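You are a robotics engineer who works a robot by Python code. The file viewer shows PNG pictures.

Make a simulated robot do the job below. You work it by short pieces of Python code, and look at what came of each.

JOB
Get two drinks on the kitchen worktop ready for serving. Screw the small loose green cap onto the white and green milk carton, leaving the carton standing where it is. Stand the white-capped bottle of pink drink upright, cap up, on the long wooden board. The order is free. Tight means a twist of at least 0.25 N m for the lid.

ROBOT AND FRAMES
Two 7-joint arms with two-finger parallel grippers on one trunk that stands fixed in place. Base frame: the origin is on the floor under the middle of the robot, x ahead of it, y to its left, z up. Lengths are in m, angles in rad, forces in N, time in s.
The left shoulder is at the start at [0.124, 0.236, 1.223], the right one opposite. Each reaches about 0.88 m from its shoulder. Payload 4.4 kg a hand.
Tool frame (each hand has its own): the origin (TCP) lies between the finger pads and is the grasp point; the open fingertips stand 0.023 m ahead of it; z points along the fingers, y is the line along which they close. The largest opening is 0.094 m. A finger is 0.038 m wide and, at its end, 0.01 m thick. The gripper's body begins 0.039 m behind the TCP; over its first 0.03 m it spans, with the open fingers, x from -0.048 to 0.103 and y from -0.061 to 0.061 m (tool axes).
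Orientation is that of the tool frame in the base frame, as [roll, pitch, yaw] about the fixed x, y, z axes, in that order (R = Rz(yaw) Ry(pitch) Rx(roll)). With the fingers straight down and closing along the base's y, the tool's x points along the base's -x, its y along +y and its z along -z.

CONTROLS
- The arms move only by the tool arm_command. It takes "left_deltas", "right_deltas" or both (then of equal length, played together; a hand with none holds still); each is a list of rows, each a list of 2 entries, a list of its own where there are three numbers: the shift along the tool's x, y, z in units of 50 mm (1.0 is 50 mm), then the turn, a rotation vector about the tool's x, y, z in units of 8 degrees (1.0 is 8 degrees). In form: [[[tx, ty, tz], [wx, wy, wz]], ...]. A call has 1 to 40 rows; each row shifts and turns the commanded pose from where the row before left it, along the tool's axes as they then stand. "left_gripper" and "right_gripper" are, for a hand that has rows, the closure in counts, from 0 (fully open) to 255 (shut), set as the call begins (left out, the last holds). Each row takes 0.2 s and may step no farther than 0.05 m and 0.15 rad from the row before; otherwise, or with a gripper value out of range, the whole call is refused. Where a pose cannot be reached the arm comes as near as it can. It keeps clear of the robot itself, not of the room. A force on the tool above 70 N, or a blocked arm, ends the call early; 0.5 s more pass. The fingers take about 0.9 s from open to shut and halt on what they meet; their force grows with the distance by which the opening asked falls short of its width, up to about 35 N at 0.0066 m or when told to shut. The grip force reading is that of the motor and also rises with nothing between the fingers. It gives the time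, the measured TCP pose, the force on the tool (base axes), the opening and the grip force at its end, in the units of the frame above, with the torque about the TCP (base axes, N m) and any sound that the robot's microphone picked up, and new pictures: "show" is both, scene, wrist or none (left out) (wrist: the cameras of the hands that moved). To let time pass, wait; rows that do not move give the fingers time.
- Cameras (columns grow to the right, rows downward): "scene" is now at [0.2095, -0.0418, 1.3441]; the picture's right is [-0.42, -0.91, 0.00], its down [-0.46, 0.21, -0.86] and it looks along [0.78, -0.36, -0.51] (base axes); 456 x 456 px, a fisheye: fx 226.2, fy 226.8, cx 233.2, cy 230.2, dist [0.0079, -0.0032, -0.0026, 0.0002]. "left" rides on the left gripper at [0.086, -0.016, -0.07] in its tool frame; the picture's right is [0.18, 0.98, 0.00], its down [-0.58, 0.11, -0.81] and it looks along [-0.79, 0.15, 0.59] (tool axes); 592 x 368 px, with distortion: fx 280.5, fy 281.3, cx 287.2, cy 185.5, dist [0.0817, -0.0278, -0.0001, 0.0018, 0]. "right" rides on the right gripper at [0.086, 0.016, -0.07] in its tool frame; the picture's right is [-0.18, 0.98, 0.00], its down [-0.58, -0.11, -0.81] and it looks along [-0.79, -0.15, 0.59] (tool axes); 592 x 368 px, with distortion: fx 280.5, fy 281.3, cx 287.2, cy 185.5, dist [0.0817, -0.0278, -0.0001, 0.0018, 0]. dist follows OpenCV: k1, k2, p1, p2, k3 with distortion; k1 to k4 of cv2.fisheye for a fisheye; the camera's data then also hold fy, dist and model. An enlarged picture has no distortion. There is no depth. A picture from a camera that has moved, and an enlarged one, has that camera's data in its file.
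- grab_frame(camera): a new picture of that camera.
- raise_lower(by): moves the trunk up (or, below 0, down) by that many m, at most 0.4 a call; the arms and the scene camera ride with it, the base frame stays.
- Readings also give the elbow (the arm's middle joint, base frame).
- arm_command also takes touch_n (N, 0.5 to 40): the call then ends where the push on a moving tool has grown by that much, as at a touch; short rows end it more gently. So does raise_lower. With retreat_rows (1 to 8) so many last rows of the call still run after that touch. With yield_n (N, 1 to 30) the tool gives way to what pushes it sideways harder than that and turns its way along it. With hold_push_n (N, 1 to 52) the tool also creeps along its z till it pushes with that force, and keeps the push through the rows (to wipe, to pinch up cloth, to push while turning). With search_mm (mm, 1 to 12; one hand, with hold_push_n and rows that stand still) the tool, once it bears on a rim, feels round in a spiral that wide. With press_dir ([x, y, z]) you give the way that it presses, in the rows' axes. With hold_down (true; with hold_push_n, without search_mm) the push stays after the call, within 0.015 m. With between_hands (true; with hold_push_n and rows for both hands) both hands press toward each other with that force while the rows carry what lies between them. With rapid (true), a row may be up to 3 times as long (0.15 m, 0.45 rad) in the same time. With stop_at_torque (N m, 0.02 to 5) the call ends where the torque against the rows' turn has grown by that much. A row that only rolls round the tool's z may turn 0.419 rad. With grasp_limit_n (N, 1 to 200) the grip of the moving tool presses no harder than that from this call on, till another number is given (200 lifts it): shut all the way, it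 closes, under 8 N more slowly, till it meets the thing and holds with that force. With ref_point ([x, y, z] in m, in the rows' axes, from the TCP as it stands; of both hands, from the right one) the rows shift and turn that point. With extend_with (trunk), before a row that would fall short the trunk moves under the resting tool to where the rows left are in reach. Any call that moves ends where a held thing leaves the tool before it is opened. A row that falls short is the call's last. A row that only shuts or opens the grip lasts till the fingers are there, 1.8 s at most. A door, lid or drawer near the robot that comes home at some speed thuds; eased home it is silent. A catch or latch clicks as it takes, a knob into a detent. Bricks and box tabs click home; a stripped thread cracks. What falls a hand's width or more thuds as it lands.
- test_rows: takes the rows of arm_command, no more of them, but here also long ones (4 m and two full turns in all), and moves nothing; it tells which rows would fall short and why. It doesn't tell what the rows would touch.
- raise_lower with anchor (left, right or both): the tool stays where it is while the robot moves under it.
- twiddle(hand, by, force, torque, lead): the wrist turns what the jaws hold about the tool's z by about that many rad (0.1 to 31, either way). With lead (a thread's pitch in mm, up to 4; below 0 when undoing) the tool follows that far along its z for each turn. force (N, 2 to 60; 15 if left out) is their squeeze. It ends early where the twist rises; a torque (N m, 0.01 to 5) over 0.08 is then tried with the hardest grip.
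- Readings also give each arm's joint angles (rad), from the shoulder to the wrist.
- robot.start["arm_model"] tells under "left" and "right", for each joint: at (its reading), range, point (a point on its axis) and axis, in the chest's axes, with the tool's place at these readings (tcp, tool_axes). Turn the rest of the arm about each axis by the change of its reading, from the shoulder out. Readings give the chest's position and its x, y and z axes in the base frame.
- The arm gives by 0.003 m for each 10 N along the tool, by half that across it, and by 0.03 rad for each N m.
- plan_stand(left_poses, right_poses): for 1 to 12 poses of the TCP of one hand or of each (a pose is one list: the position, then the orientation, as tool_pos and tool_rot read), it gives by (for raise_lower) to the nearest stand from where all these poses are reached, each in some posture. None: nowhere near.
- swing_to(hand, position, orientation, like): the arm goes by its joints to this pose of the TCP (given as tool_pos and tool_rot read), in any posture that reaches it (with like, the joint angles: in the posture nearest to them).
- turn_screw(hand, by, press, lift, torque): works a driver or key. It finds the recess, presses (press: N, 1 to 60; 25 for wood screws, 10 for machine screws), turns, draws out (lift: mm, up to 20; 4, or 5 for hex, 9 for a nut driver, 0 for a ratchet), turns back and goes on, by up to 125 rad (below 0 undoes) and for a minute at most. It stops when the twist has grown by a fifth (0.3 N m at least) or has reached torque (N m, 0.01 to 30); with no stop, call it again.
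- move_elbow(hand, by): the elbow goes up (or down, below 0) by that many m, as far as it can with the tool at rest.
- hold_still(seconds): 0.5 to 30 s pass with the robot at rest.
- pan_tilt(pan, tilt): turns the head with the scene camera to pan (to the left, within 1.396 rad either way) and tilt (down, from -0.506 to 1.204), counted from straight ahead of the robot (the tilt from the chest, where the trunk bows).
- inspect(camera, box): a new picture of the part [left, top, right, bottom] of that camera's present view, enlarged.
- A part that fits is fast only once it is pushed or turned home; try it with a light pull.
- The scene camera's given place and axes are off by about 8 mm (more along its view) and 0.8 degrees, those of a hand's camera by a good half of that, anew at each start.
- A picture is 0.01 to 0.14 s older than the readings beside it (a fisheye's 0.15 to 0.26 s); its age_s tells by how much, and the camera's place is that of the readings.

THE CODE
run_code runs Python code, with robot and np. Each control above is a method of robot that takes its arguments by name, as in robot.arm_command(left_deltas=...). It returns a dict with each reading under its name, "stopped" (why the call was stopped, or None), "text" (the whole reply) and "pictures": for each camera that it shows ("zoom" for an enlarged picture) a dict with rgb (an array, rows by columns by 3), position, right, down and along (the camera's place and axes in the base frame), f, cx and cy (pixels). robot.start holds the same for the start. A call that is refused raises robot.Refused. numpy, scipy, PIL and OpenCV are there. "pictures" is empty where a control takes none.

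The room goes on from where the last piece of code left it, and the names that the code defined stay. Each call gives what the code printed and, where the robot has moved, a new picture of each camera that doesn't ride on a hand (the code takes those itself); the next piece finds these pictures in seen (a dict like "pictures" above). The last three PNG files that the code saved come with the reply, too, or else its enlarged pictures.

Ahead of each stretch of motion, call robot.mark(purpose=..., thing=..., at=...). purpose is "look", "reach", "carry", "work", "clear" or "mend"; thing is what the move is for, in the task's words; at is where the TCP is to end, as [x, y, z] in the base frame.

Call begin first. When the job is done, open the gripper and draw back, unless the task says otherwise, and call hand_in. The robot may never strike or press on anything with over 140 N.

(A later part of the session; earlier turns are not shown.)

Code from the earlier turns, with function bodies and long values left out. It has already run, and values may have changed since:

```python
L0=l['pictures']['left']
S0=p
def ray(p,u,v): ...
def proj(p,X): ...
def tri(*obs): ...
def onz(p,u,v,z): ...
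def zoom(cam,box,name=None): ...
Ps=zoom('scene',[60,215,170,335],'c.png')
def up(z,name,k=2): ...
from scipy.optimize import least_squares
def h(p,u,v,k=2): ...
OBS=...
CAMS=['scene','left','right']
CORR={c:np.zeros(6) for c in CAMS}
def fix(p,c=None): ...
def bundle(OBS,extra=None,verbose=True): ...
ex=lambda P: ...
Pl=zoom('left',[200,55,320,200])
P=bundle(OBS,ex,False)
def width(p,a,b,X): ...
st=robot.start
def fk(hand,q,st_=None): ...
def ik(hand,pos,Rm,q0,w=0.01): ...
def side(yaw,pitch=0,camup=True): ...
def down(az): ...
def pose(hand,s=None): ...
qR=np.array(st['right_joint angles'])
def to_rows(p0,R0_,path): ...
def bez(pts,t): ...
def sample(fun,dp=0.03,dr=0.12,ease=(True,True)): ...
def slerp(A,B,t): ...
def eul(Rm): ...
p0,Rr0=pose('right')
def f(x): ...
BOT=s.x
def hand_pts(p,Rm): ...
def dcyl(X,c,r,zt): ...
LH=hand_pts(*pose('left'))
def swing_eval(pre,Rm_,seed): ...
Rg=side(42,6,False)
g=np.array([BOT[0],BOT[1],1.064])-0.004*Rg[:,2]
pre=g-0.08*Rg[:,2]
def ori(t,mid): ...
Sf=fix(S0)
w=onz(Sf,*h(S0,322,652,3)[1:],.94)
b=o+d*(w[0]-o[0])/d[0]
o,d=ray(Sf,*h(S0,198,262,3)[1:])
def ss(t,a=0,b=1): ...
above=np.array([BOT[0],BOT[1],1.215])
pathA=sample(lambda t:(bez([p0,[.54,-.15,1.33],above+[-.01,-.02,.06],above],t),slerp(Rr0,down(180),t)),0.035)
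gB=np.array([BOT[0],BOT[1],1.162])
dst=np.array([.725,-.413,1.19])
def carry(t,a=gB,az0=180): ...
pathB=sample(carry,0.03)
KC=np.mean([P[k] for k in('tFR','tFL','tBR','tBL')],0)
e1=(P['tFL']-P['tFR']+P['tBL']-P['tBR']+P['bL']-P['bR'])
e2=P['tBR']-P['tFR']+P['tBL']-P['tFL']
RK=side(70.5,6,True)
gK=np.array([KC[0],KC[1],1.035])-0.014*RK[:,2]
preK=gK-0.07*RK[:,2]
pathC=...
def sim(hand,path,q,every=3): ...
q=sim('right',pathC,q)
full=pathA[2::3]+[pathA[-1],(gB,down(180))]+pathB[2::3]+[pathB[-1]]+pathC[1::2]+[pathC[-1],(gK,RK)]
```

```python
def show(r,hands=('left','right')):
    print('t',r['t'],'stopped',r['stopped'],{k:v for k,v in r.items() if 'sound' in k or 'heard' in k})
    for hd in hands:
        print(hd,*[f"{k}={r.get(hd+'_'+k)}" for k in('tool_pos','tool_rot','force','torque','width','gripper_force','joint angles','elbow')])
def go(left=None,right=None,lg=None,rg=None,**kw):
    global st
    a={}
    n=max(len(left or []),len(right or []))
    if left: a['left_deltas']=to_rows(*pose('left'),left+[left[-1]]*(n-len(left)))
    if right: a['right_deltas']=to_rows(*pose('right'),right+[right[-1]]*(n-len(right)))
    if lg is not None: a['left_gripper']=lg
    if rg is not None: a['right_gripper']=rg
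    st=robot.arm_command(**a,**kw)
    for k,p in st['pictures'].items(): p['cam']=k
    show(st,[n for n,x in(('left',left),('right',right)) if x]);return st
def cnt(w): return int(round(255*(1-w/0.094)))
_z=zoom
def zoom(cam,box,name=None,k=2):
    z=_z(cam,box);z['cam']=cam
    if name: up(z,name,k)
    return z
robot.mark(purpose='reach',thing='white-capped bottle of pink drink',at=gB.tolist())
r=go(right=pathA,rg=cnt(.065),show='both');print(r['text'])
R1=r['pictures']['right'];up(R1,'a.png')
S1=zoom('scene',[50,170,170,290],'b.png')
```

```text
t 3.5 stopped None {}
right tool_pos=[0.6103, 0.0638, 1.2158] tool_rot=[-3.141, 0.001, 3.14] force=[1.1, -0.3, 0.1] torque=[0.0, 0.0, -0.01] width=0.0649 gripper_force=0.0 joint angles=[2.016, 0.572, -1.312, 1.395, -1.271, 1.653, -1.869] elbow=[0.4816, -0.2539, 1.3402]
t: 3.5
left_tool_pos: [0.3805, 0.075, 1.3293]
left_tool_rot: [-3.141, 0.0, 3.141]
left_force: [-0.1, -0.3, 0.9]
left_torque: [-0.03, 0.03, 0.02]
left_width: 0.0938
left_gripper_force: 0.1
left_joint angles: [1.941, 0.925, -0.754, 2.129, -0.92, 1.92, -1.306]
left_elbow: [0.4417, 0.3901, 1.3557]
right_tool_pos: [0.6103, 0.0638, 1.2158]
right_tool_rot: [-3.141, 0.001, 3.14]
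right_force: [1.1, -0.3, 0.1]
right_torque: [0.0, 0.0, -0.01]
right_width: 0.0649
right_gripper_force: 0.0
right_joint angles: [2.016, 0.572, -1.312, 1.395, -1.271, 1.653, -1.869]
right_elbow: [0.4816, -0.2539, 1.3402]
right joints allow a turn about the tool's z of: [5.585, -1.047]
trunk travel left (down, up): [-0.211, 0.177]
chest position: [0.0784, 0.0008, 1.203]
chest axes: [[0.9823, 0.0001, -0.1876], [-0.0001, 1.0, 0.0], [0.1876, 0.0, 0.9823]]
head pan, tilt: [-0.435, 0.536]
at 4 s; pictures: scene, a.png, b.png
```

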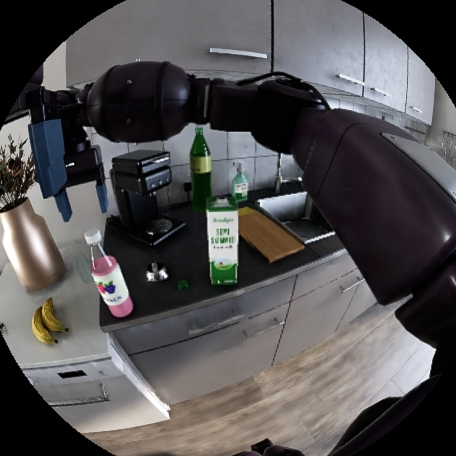

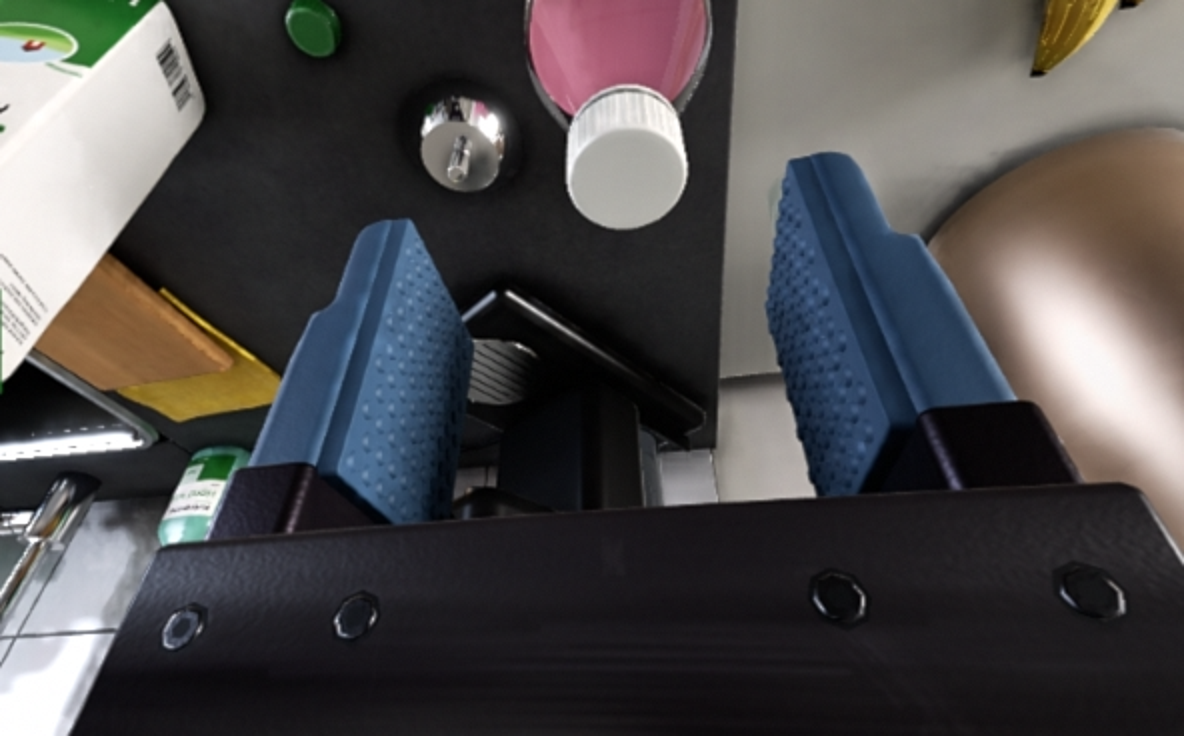

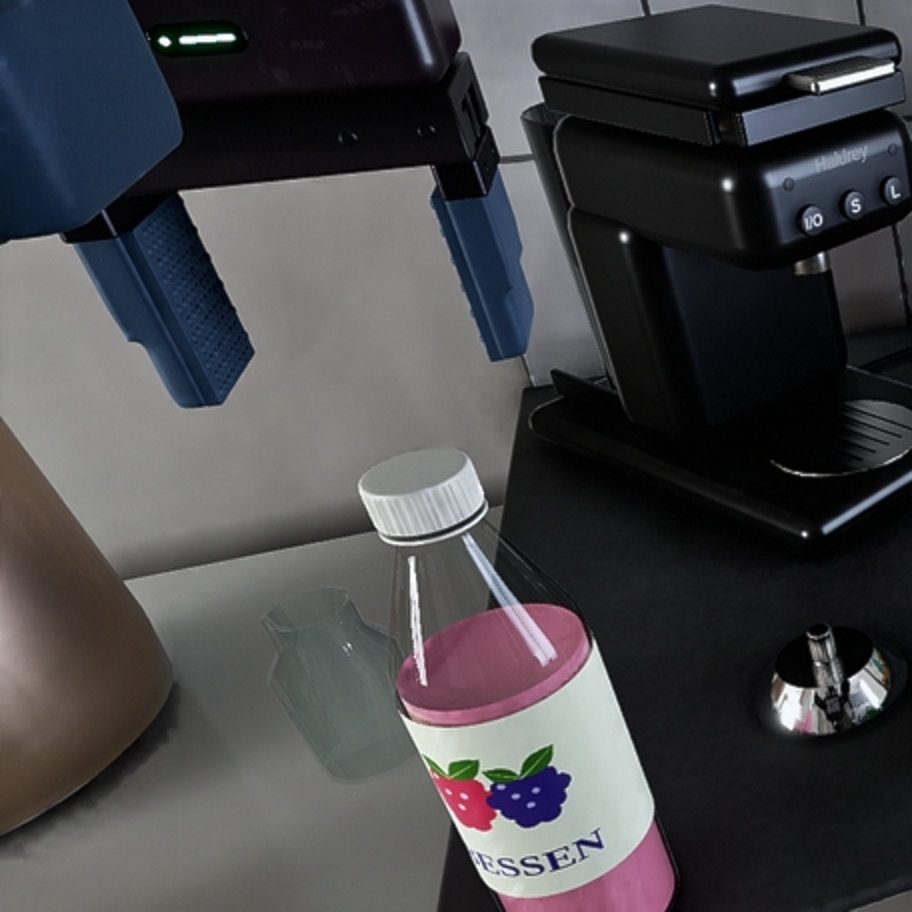

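```python
OBS['btop']+=[h(R1,627,178),h(S1,414,473)]
OBS['cap']+=[h(R1,310,33)]
OBS['funnel']+=[h(R1,456,175)]
OBS['bd3']+=[h(R1,104,392)]
OBS['cloth']+=[h(R1,178,421)]
OBS['door']+=[h(R1,36,43)]
P=bundle(OBS,ex)
p,Rm=pose('right')
for sy in(1,-1):
    for sx in(1,-1):
        X=p+Rm@[sx*.017,sy*.0325,.023];print(proj(fix(S1),X)*2+.5,proj(fix(R1),X)*2+.5)
```

```text
scene [-0.0014 -0.0054 -0.0022 -0.0023  0.0008 -0.0052] [0.003  0.0023 0.0035 0.0043 0.0033 0.0028]
left [ 0.006   0.0001 -0.0013 -0.0041 -0.0001 -0.0017] [0.0035 0.0019 0.0032 0.0038 0.0035 0.0031]
right [-0.0062 -0.0011  0.0066  0.0066  0.0049 -0.0079] [0.0034 0.0019 0.0037 0.004  0.0029 0.0024]
neck [ 0.6424 -0.2136  1.156 ] [0.0031 0.0035 0.0028] [1.2, 1.2, 0.3]
cap [ 0.6471 -0.0979  0.9354] [0.0036 0.0036 0.0032] [1.1, 1.5, 1.3, 0.7]
sun [ 0.6065 -0.2115  1.0055] [0.0034 0.0036 0.003 ] [1.2, 0.6, 0.1]
door [ 0.6117 -0.1958  0.9959] [0.0034 0.0036 0.003 ] [0.8, 0.7, 0.6, 0.8]
bR [ 0.6007 -0.2331  0.9259] [0.0036 0.0036 0.0031] [1.4, 0.8, 0.2]
bL [ 0.6225 -0.1724  0.9259] [0.0036 0.0036 0.0032] [1.2, 0.6, 0.2]
tFR [ 0.6021 -0.2356  1.1434] [0.0031 0.0035 0.0027] [1.4, 0.2, 0.6]
tFL [ 0.6241 -0.1707  1.1434] [0.0032 0.0035 0.0028] [0.3, 0.2]
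tBR [ 0.6615 -0.2561  1.145 ] [0.0032 0.0035 0.0029] [2.2, 0.3, 0.5]
tBL [ 0.6836 -0.1925  1.1457] [0.0033 0.0035 0.003 ] [0.3, 0.2]
Lc [ 0.615  -0.1878  0.9345] [0.0036 0.0036 0.0032] [1.0, 0.3, 0.7]
Itop [ 0.6063 -0.2141  1.0959] [0.0032 0.0035 0.0028] [0.4, 0.3, 0.4]
bd1 [ 0.6376 -0.3577  0.9338] [0.0038 0.0037 0.0036] [5.5, 0.6, 3.1]
bd2 [ 0.6468 -0.5009  0.9362] [0.0042 0.004  0.0042] [2.7, 0.6]
bd3 [ 0.9233 -0.4852  0.943 ] [0.0043 0.0041 0.0041] [0.7, 0.4, 0.5]
cloth [ 1.0071 -0.4784  0.9304] [0.0047 0.0043 0.0044] [0.8, 0.5, 0.6]
funnel [ 0.7262 -0.0385  0.9657] [0.0038 0.0037 0.0037] [0.1, 0.3, 0.2]
btop [0.6196 0.0716 1.1496] [0.0033 0.0034 0.003 ] [0.4, 0.4, 0.3, 0.5]
corner [0.5792 0.1351 0.9261] [0.0036 0.0038 0.0036] [0.4, 0.8]
banana [0.6336 0.2587 0.8768] [0.0054 0.0048 0.0064] [0.2, 0.5]
liq [0.617  0.0709 1.0718] [0.0042 0.0035 0.0037] [0.4, 0.6]
[[244.3856 406.045 ]] [[764.961  174.8524]]
[[272.8067 358.4047]] [[750.1529 307.6146]]
[[503.3003 364.821 ]] [[415.0455 228.0913]]
[[511.866  323.0088]] [[472.2944 340.3359]]
at 4 s; pictures: none, as the robot has not moved
```

```python
Fr=zoom('right',[180,30,440,190],'a.png')
Fl=zoom('left',[120,30,440,220],'b.png')
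Fs=zoom('scene',[52,178,116,250],'c.png')
stA=st
```

```text
at 4 s; pictures: a.png, b.png, c.png
```

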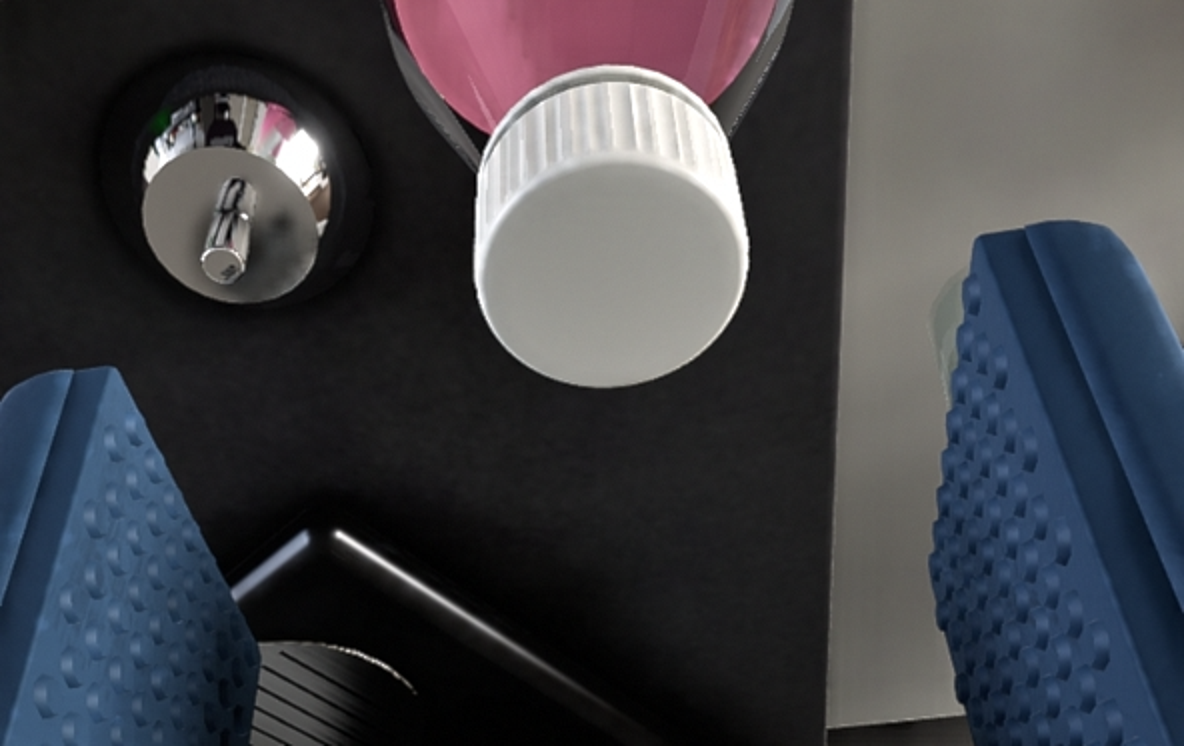

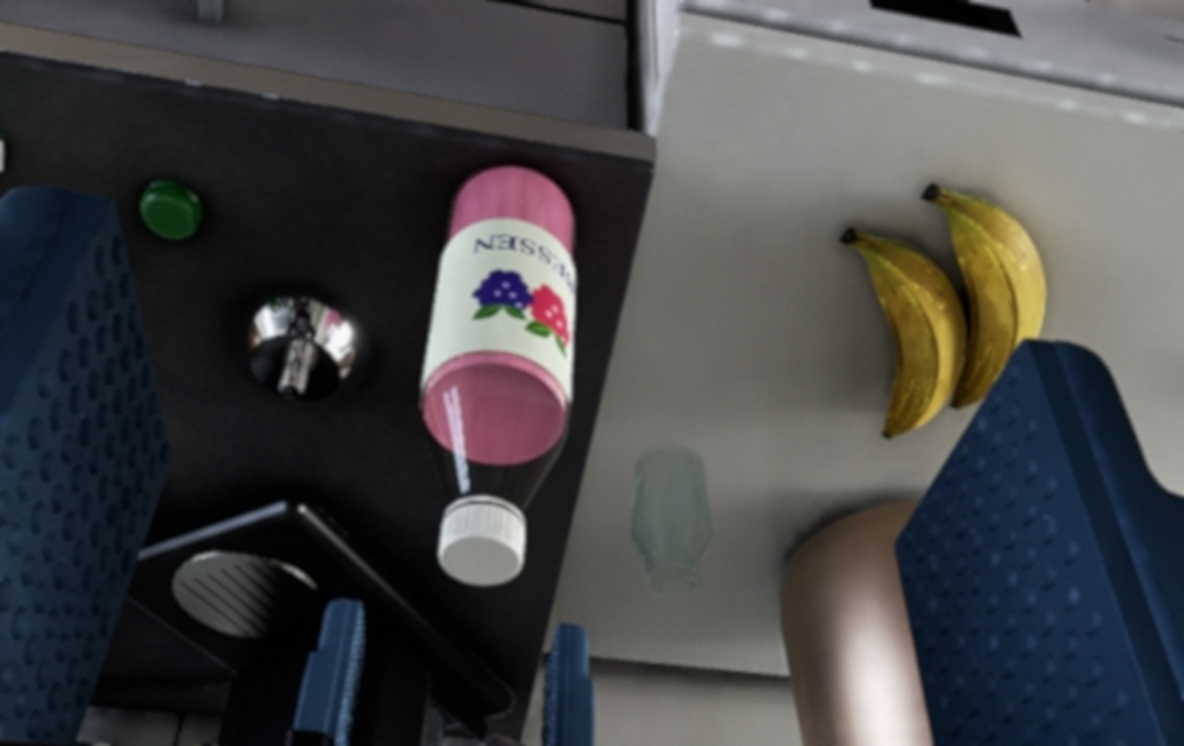

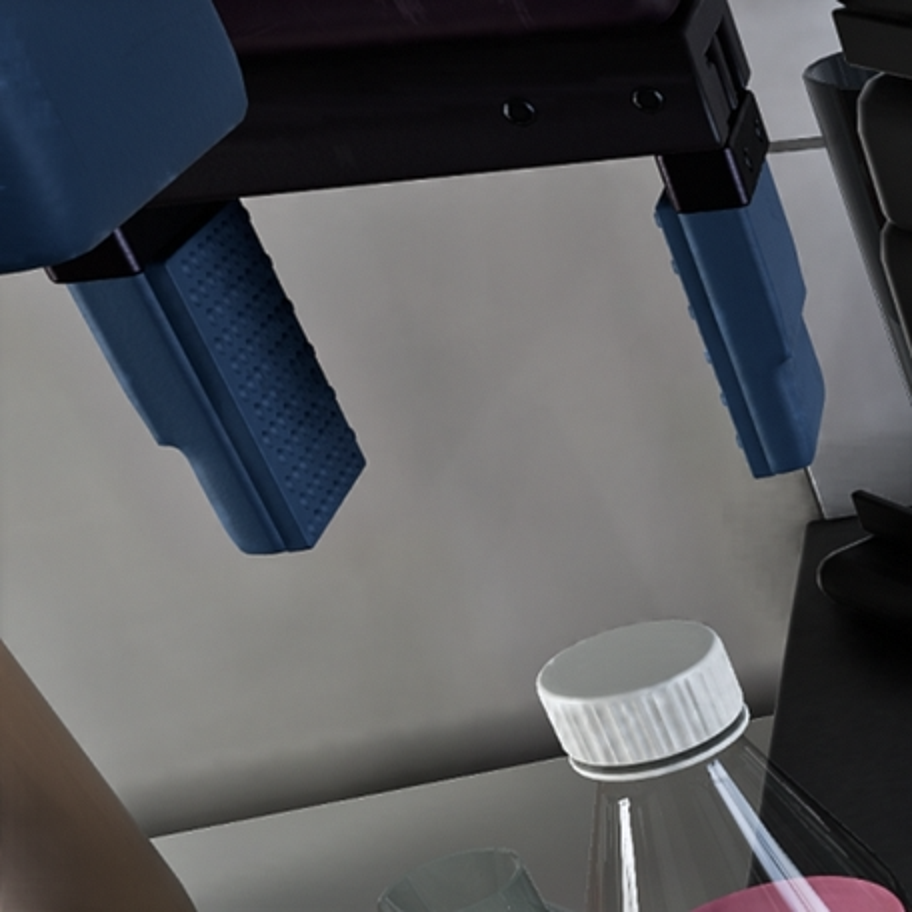

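```python
# tool-fixed features: (state, hand, kind, sx, sy, observation)
TOBS=[(stA,'right','tip',1,1,h(Fr,975,238)),(stA,'right','tip',1,-1,h(Fr,113,366)),(stA,'right','tip',-1,1,h(Fr,931,570)),(stA,'right','tip',-1,-1,h(Fr,261,655)),
(stA,'left','tip',1,1,h(Fl,1026,340)),(stA,'left','tip',1,-1,h(Fl,112,198)),(stA,'left','tip',-1,1,h(Fl,895,545)),(stA,'left','tip',-1,-1,h(Fl,168,452)),
(stA,'right','tip',1,1,h(Fs,313,548)),(stA,'right','tip',-1,1,h(Fs,366,463)),(stA,'right','tip',1,-1,h(Fs,753,477)),
(stA,'right','tip',1,1,h(Fl,558,624)),(stA,'right','tip',1,-1,h(Fl,363,601)),
(stA,'right','s1',1,1,h(R1,839,598)),(stA,'right','s1',1,-1,h(R1,356,616)),(stA,'right','s2',1,1,h(R1,1092,593)),(stA,'right','s2',1,-1,h(R1,184,627)),
(stA,'left','s1',1,1,h(L0,753,559)),(stA,'left','s1',1,-1,h(L0,363,534)),(stA,'left','s2',1,1,h(L0,897,570)),(stA,'left','s2',1,-1,h(L0,170,526)),
(stA,'right','s1',1,-1,h(Fs,518,111)),(stA,'right','s2',1,-1,h(Fs,647,99))]
OBS['btop']=[(Ps,199,71),h(Pl,541,624),h(Fs,628,661),h(Fr,611,268)]
TP=np.array([.014,.001,.023,.025,-.048,.025,.045])
def bundle(OBS,extra=None,verbose=True):
    global TP
    names=list(OBS)
    X0=np.concatenate([tri(*[(fix(p),u,v) for p,u,v in OBS[n]])[0] for n in names])
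    sig={'scene':np.array([.004,.004,.007,.008,.008,.008]),'left':np.array([.003,.003,.005,.005,.005,.005])};sig['right']=sig['left']
    TPO=[pose(hd,s) for s,hd,*_ in TOBS]
    def tpt(i,g):
        s,hd,k,sx,sy,_=TOBS[i];p,Rm=TPO[i]
        L=[sx*g[0],sy*(s[hd+'_width']/2+g[1]),g[2]] if k=='tip' else [g[3],sy*(g[5] if k=='s1' else g[6]),g[4]]
        return p+Rm@L
    def f(x):
        cs={c:x[6*i:6*i+6] for i,c in enumerate(CAMS)};g=x[18:25];P=dict(zip(names,x[25:].reshape(-1,3)))
        r=[cs[c]/sig[c] for c in CAMS]+[[(g[2]-.023)/.0004,g[1]/.001]];cache={}
        def res(p,u,v,X):
            if id(p) not in cache: cache[id(p)]=fix(p,cs[p['cam']])
            dd=np.linalg.norm(X-p['position'])
            return (proj(cache[id(p)],X)[0]-[u,v])/max(0.8,p['f']*np.hypot(0.0012,.0002/dd))
        for n in names:
            for o in OBS[n]: r.append(res(*o,P[n]))
        for i,t in enumerate(TOBS): r.append(res(*t[5],tpt(i,g)))
        if extra: r.append(np.array(extra(P)))
        return np.concatenate(r)
    s=least_squares(f,np.concatenate([CORR[c] for c in CAMS]+[TP,X0]),loss='soft_l1',x_scale=0.01,f_scale=1.5,max_nfev=40)
    cov=np.linalg.inv(s.jac.T@s.jac);sd=np.sqrt(np.diag(cov));TP=s.x[18:25]
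    for i,c in enumerate(CAMS):
        CORR[c]=s.x[6*i:6*i+6]
        if verbose: print(c,CORR[c].round(4),sd[6*i:6*i+6].round(4))
    P=dict(zip(names,s.x[25:].reshape(-1,3)))
    if verbose:
        print('tool',TP,[round(float(np.linalg.norm(proj(fix(t[5][0]),tpt(i,TP))[0]-t[5][1:])),1) for i,t in enumerate(TOBS)])
        for i,n in enumerate(names): print(n,P[n].round(4),sd[25+3*i:28+3*i].round(4),[round(float(np.linalg.norm(proj(fix(p),P[n])[0]-[u,v])),1) for p,u,v in OBS[n]])
    return P
P=bundle(OBS,ex)
print(width(Fr,h(Fr,473,270)[1:],h(Fr,749,262)[1:],P['btop']))
```

```text
scene [ 0.0003 -0.0044  0.0007 -0.0026  0.0021 -0.0055] [0.0011 0.0012 0.0009 0.0025 0.002  0.0017]
left [ 0.0059 -0.0013  0.0001 -0.0053 -0.0044 -0.0007] [0.0001 0.0004 0.0006 0.0014 0.0009 0.0013]
right [-0.0073 -0.0012  0.011   0.0091  0.0014 -0.0092] [0.0002 0.0004 0.0006 0.0019 0.0014 0.0012]
tool [ 0.0182  0.0007  0.023   0.0266 -0.0478  0.0213  0.0388] [0.8, 1.4, 3.1, 1.1, 0.9, 1.1, 1.7, 1.9, 0.6, 0.2, 1.0, 0.8, 2.5, 0.7, 0.3, 0.7, 0.7, 0.8, 0.4, 1.1, 0.6, 0.7, 0.7]
neck [ 0.6439 -0.2169  1.1535] [0.0009 0.0005 0.0008] [0.8, 0.6, 0.2]
cap [ 0.6495 -0.1013  0.9312] [0.0011 0.0006 0.0012] [1.3, 1.8, 1.9, 0.9]
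sun [ 0.6082 -0.2149  1.0022] [0.001  0.0006 0.0011] [1.2, 0.5, 0.3]
door [ 0.6137 -0.1993  0.9924] [0.0009 0.0006 0.0009] [0.9, 0.6, 0.5, 0.5]
bR [ 0.6025 -0.2368  0.922 ] [0.0011 0.0007 0.0012] [1.2, 0.7, 0.6]
bL [ 0.6246 -0.1759  0.9219] [0.0012 0.0007 0.0012] [1.0, 0.5, 0.2]
tFR [ 0.6034 -0.2389  1.1409] [0.0009 0.0005 0.0008] [1.7, 0.3, 1.1]
tFL [ 0.6259 -0.1741  1.1405] [0.001  0.0006 0.0009] [0.4, 0.3]
tBR [ 0.6625 -0.2594  1.1428] [0.001  0.0006 0.0009] [2.0, 0.3, 0.5]
tBL [ 0.6853 -0.1959  1.1427] [0.0014 0.0006 0.0011] [0.0, 0.0]
Lc [ 0.6169 -0.1913  0.9306] [0.0012 0.0007 0.0014] [0.9, 0.3, 0.7]
Itop [ 0.6079 -0.2175  1.0931] [0.0009 0.0005 0.0009] [0.4, 0.1, 0.1]
bd1 [ 0.6384 -0.3611  0.9318] [0.0015 0.0012 0.002 ] [5.0, 0.7, 3.7]
bd2 [ 0.6473 -0.5038  0.9349] [0.0021 0.0018 0.0029] [1.9, 0.7]
bd3 [ 0.9243 -0.489   0.9399] [0.0024 0.0018 0.002 ] [0.7, 0.7, 0.8]
cloth [ 1.008  -0.4825  0.9272] [0.003  0.0019 0.0023] [0.7, 0.3, 0.5]
funnel [ 0.729  -0.0416  0.9618] [0.002  0.0007 0.002 ] [0.5, 0.8, 0.3]
btop [0.6224 0.0693 1.146 ] [0.0007 0.0002 0.0008] [0.6, 1.4, 1.3, 0.7]
corner [0.5824 0.1333 0.9211] [0.0017 0.0008 0.002 ] [0.5, 0.5]
banana [0.6398 0.2591 0.8683] [0.0035 0.0023 0.0043] [0.2, 0.3]
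liq [0.622  0.0691 1.0662] [0.0025 0.0007 0.0021] [0.7, 0.8]
0.03157775934142983
at 4 s; pictures: none, as the robot has not moved
```

```python
gB=np.array([.6224,.0693,1.147])
p,Rm=pose('right')
r=go(right=sample(lambda t:(bez([p,gB+[0,0,.035],gB],t),slerp(Rm,down(180),t)),0.025),rg=cnt(.05))
p,Rm=pose('right')
if r['stopped'] is None and np.linalg.norm(p-gB)<.004:
    r=go(right=[(p,Rm)],rg=255,show='both')
    up(r['pictures']['right'],'a.png');zoom('scene',[50,200,170,330],'b.png')
```

```text
t 5.3 stopped None {}
right tool_pos=[0.6242, 0.0721, 1.1462] tool_rot=[-3.141, -0.001, 3.14] force=[0.4, -0.4, -0.7] torque=[0.01, -0.03, -0.03] width=0.0497 gripper_force=0.1 joint angles=[1.943, 0.536, -1.377, 1.393, -1.332, 1.555, -1.878] elbow=[0.4892, -0.2488, 1.307]
t 6.3 stopped None {}
right tool_pos=[0.6244, 0.0723, 1.1461] tool_rot=[-3.14, 0.0, -3.138] force=[-0.3, 0.0, 0.3] torque=[0.04, -0.02, 0.03] width=0.0312 gripper_force=34.6 joint angles=[1.943, 0.534, -1.377, 1.393, -1.333, 1.555, -1.881] elbow=[0.4892, -0.2488, 1.307]
at 6 s; pictures: scene, a.png, b.png
```

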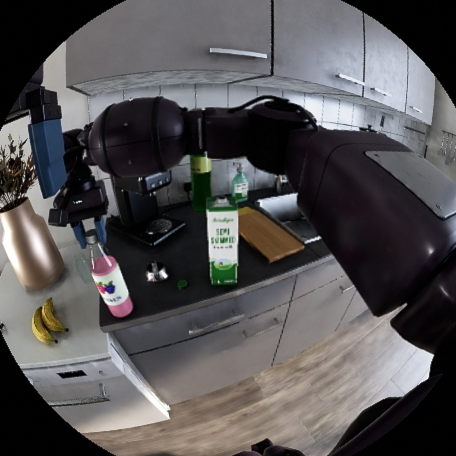

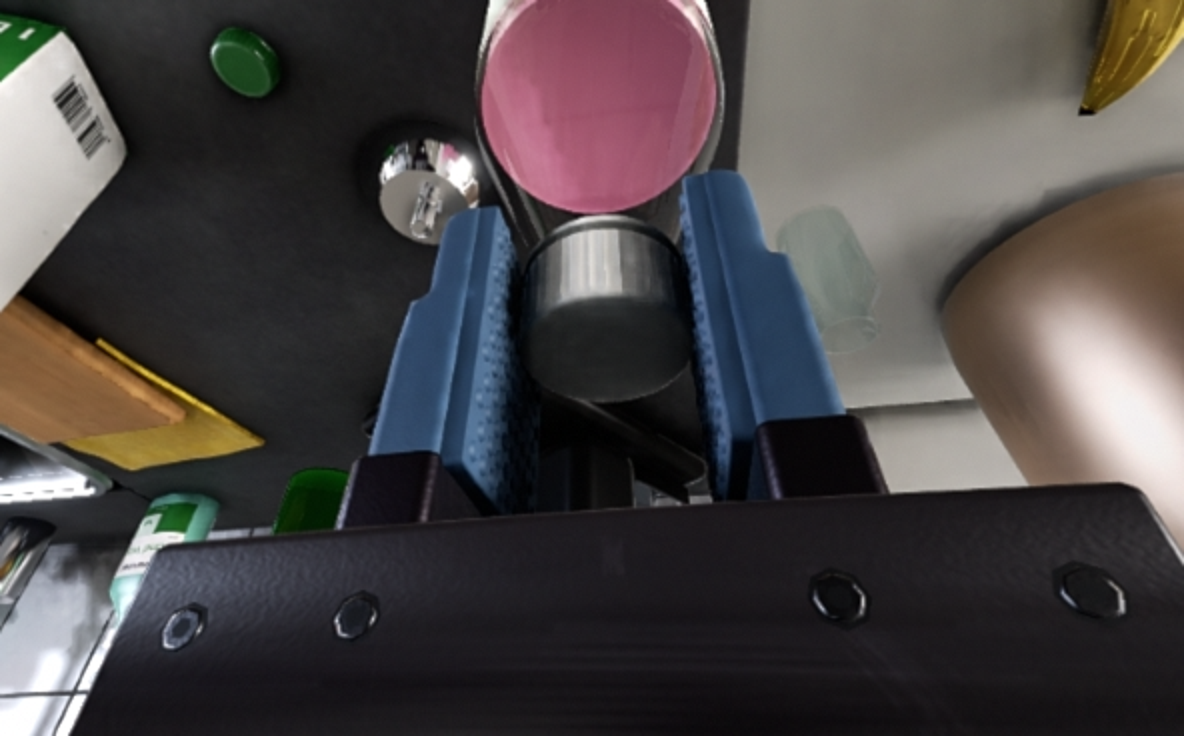

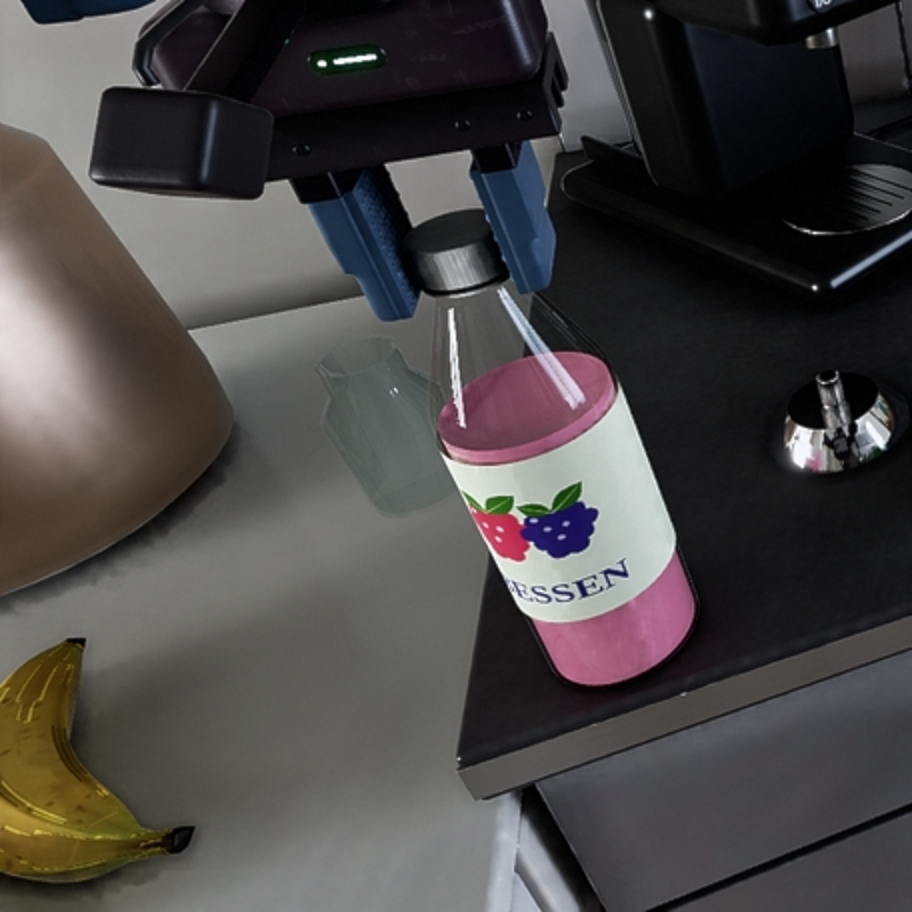

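```python
CMD={'left':pose('left',robot.start),'right':(np.array([.6242,.0708,1.1462]),down(180))}
def go(left=None,right=None,lg=None,rg=None,**kw):
    global st
    a={};n=max(len(left or []),len(right or []));H={k:x for k,x in(('left',left),('right',right)) if x}
    for k,x in H.items(): a[k+'_deltas']=to_rows(*CMD[k],x+[x[-1]]*(n-len(x)))
    if lg is not None: a['left_gripper']=lg
    if rg is not None: a['right_gripper']=rg
    st=robot.arm_command(**a,**kw)
    for k,x in H.items(): CMD[k]=x[-1] if st['stopped'] is None and 'hold_push_n' not in kw and 'yield_n' not in kw else pose(k)
    for k,p in st['pictures'].items(): p['cam']=k
    show(st,H);return st
R2=r['pictures']['right']
dst=np.array([.737,-.427,1.163])
robot.mark(purpose='carry',thing='white-capped bottle of pink drink',at=dst.tolist())
a=CMD['right'][0]
r=go(right=sample(lambda t:(bez([a,a+[0,0,.02],a+[-.008,-.004,.035]],t),down(180)),0.018),show='wrist')
up(r['pictures']['right'],'a.png');z=zoom('scene',[50,200,170,330],'b.png')
```

```text
t 7.7 stopped None {}
right tool_pos=[0.6159, 0.0677, 1.1795] tool_rot=[-3.14, 0.0, -3.138] force=[0.0, -1.1, -4.6] torque=[0.01, -0.02, 0.0] width=0.0312 gripper_force=34.5 joint angles=[1.981, 0.557, -1.347, 1.403, -1.299, 1.6, -1.874] elbow=[0.4844, -0.252, 1.3231]
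at 8 s; pictures: scene, a.png, b.png
```

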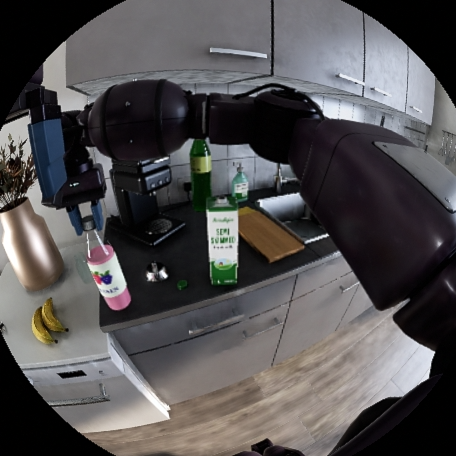

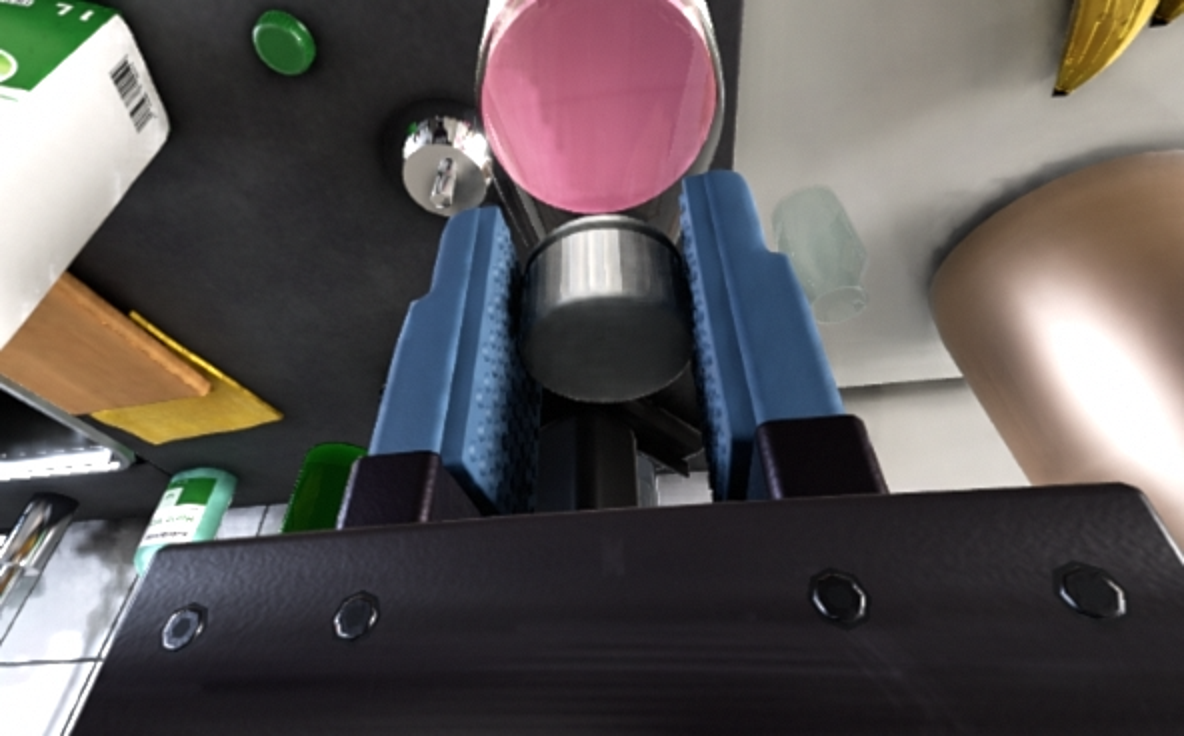

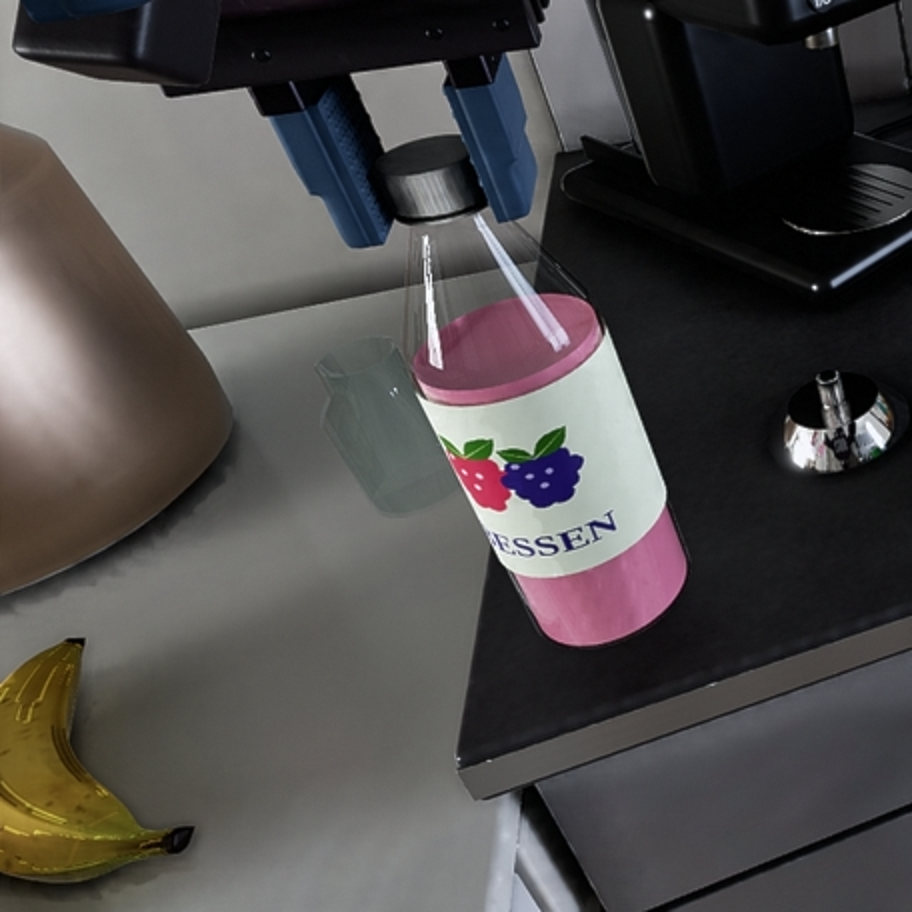

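```python
KC=np.mean([P[k] for k in('tFR','tFL','tBR','tBL')],0)
a=CMD['right'][0];over=dst+[0,0,.016]
pathB=sample(lambda t:(bez([a,a+[-.05,-.04,.025],[.44,-.19,1.205],[.49,-.43,1.205],over+[-.02,0,.035],over],t),down(180+(110-180)*ss(t,.1,1))),0.03)
cl=min(np.linalg.norm(p[:2]-KC[:2]) for p,_ in pathB)-.047-.031
print(len(pathB),'clearance to carton',cl)
tr=robot.test_rows(right_deltas=to_rows(*CMD['right'],pathB))['text'];print(tr)
if cl>.03 and 'every row' in tr:
    r=go(right=pathB,show='wrist');R3=r['pictures']['right']
    up(R3,'a.png');z=zoom('scene',[200,140,340,280],'b.png')
```

```text
24 clearance to carton 0.04148757426605458
every row is in reach
t 13.0 stopped None {}
right tool_pos=[0.7395, -0.4267, 1.1756] tool_rot=[3.14, -0.002, 1.926] force=[-1.2, 0.2, -5.1] torque=[0.0, -0.02, -0.02] width=0.0312 gripper_force=34.7 joint angles=[1.773, 1.194, -1.424, 1.054, -1.347, 1.651, -1.681] elbow=[0.3955, -0.4784, 1.3071]
at 13 s; pictures: scene, a.png, b.png
```

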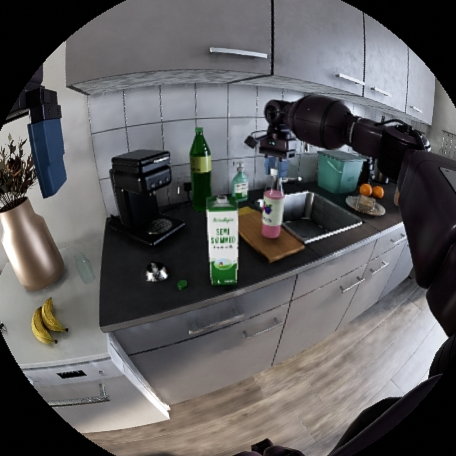

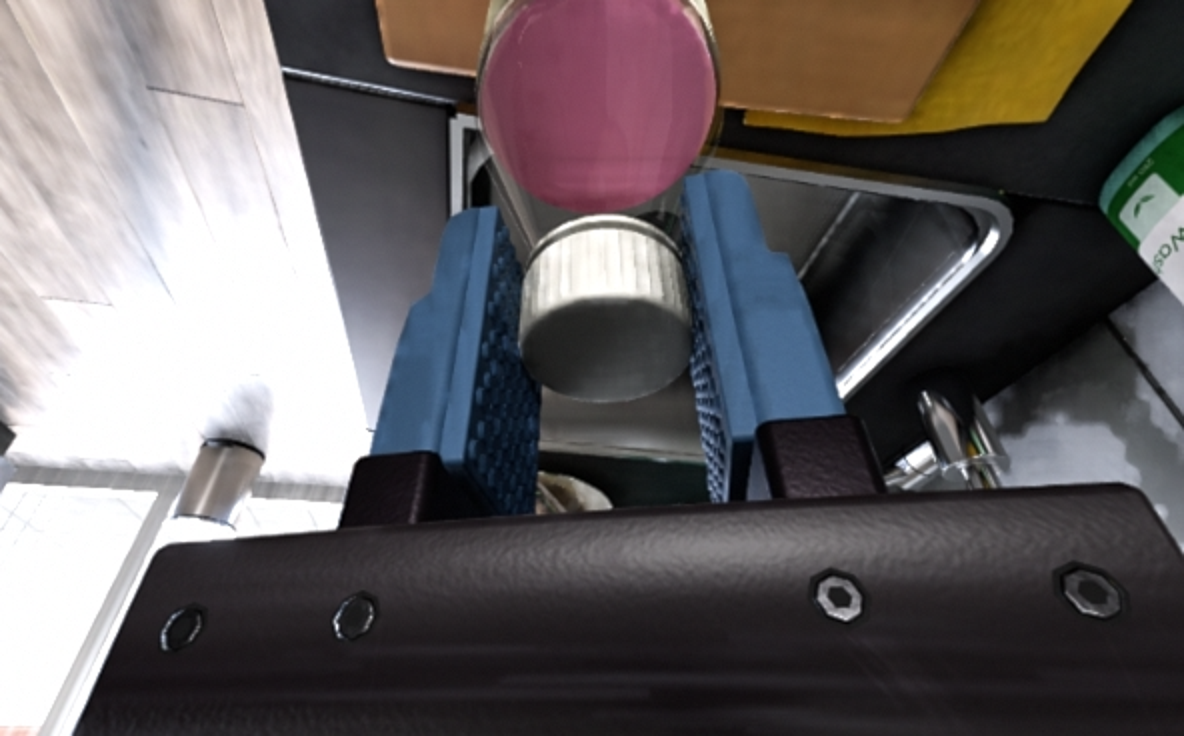

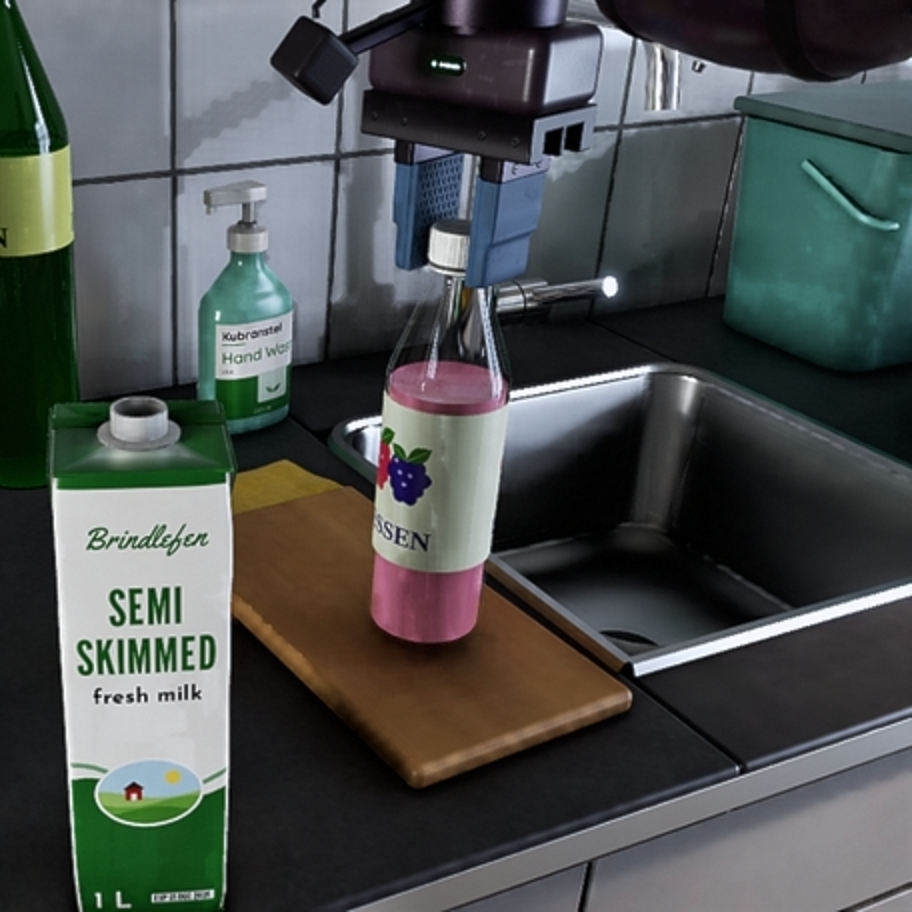

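```python
a,Rm=CMD['right']
zs=np.cumsum([.004,.004,.003]+[.002]*8)
r=go(right=[(a-[0,0,d],Rm) for d in zs],touch_n=3)
z=zoom('scene',[200,140,340,280],'b.png')
```

```text
t 14.7 stopped stopped in row 6 (right hand): the force on the tool changed by as much as was asked; the commanded pose now lies on the row's line, as far along as the tool got {}
right tool_pos=[0.7387, -0.4264, 1.1652] tool_rot=[3.14, -0.003, 1.928] force=[-0.1, 0.7, -4.1] torque=[-0.03, -0.02, 0.0] width=0.0312 gripper_force=35.2 joint angles=[1.756, 1.197, -1.422, 1.072, -1.349, 1.634, -1.674] elbow=[0.3984, -0.4829, 1.3001]
at 15 s; pictures: scene, b.png
```

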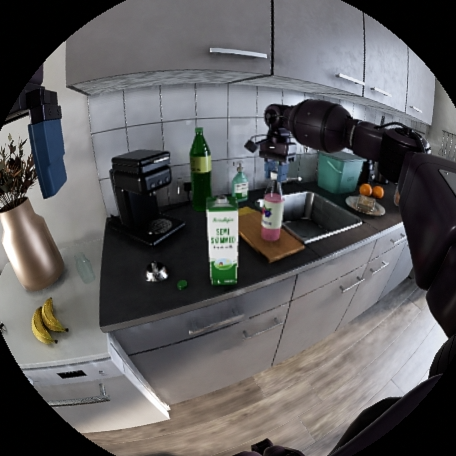

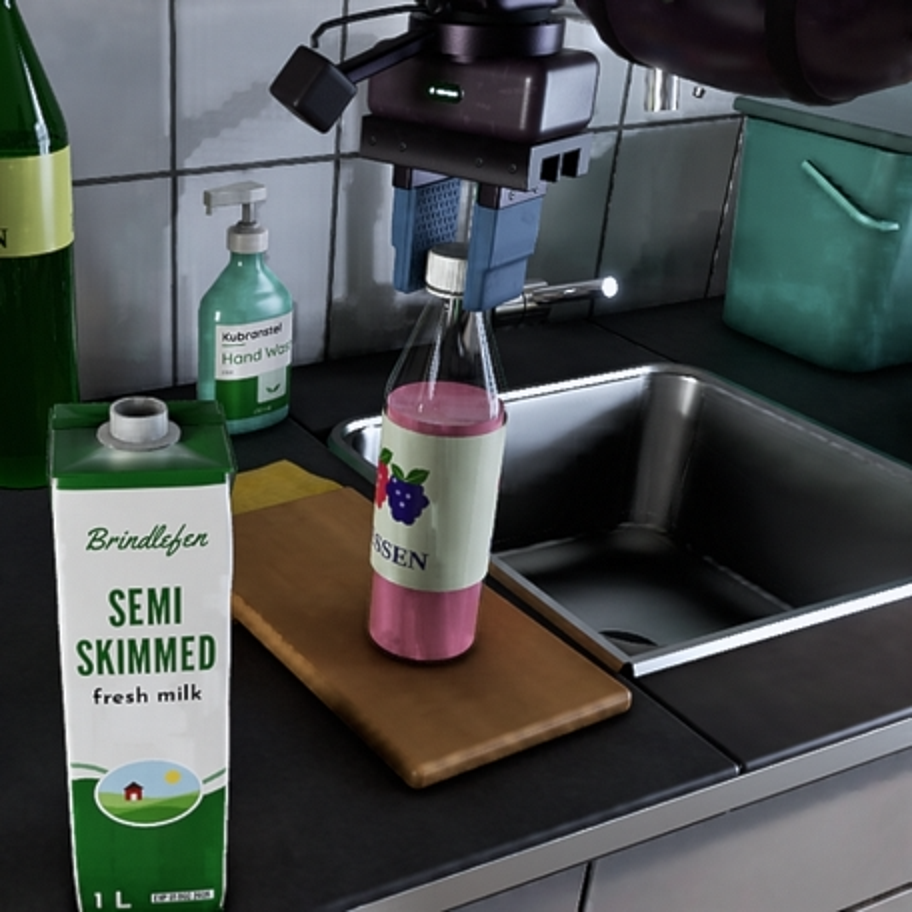

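```python
CMD['right']=(np.array([.737,-.427,1.167]),down(110))
a,Rm=CMD['right']
r=go(right=[(a-[0,0,.0022],Rm)]*3)
```

```text
t 15.3 stopped None {}
right tool_pos=[0.7387, -0.4265, 1.1648] tool_rot=[3.141, -0.004, 1.925] force=[-0.9, -0.7, 0.2] torque=[-0.04, 0.0, 0.0] width=0.0312 gripper_force=35.2 joint angles=[1.754, 1.197, -1.422, 1.07, -1.349, 1.632, -1.674] elbow=[0.3984, -0.4829, 1.3001]
at 15 s; pictures: scene
```

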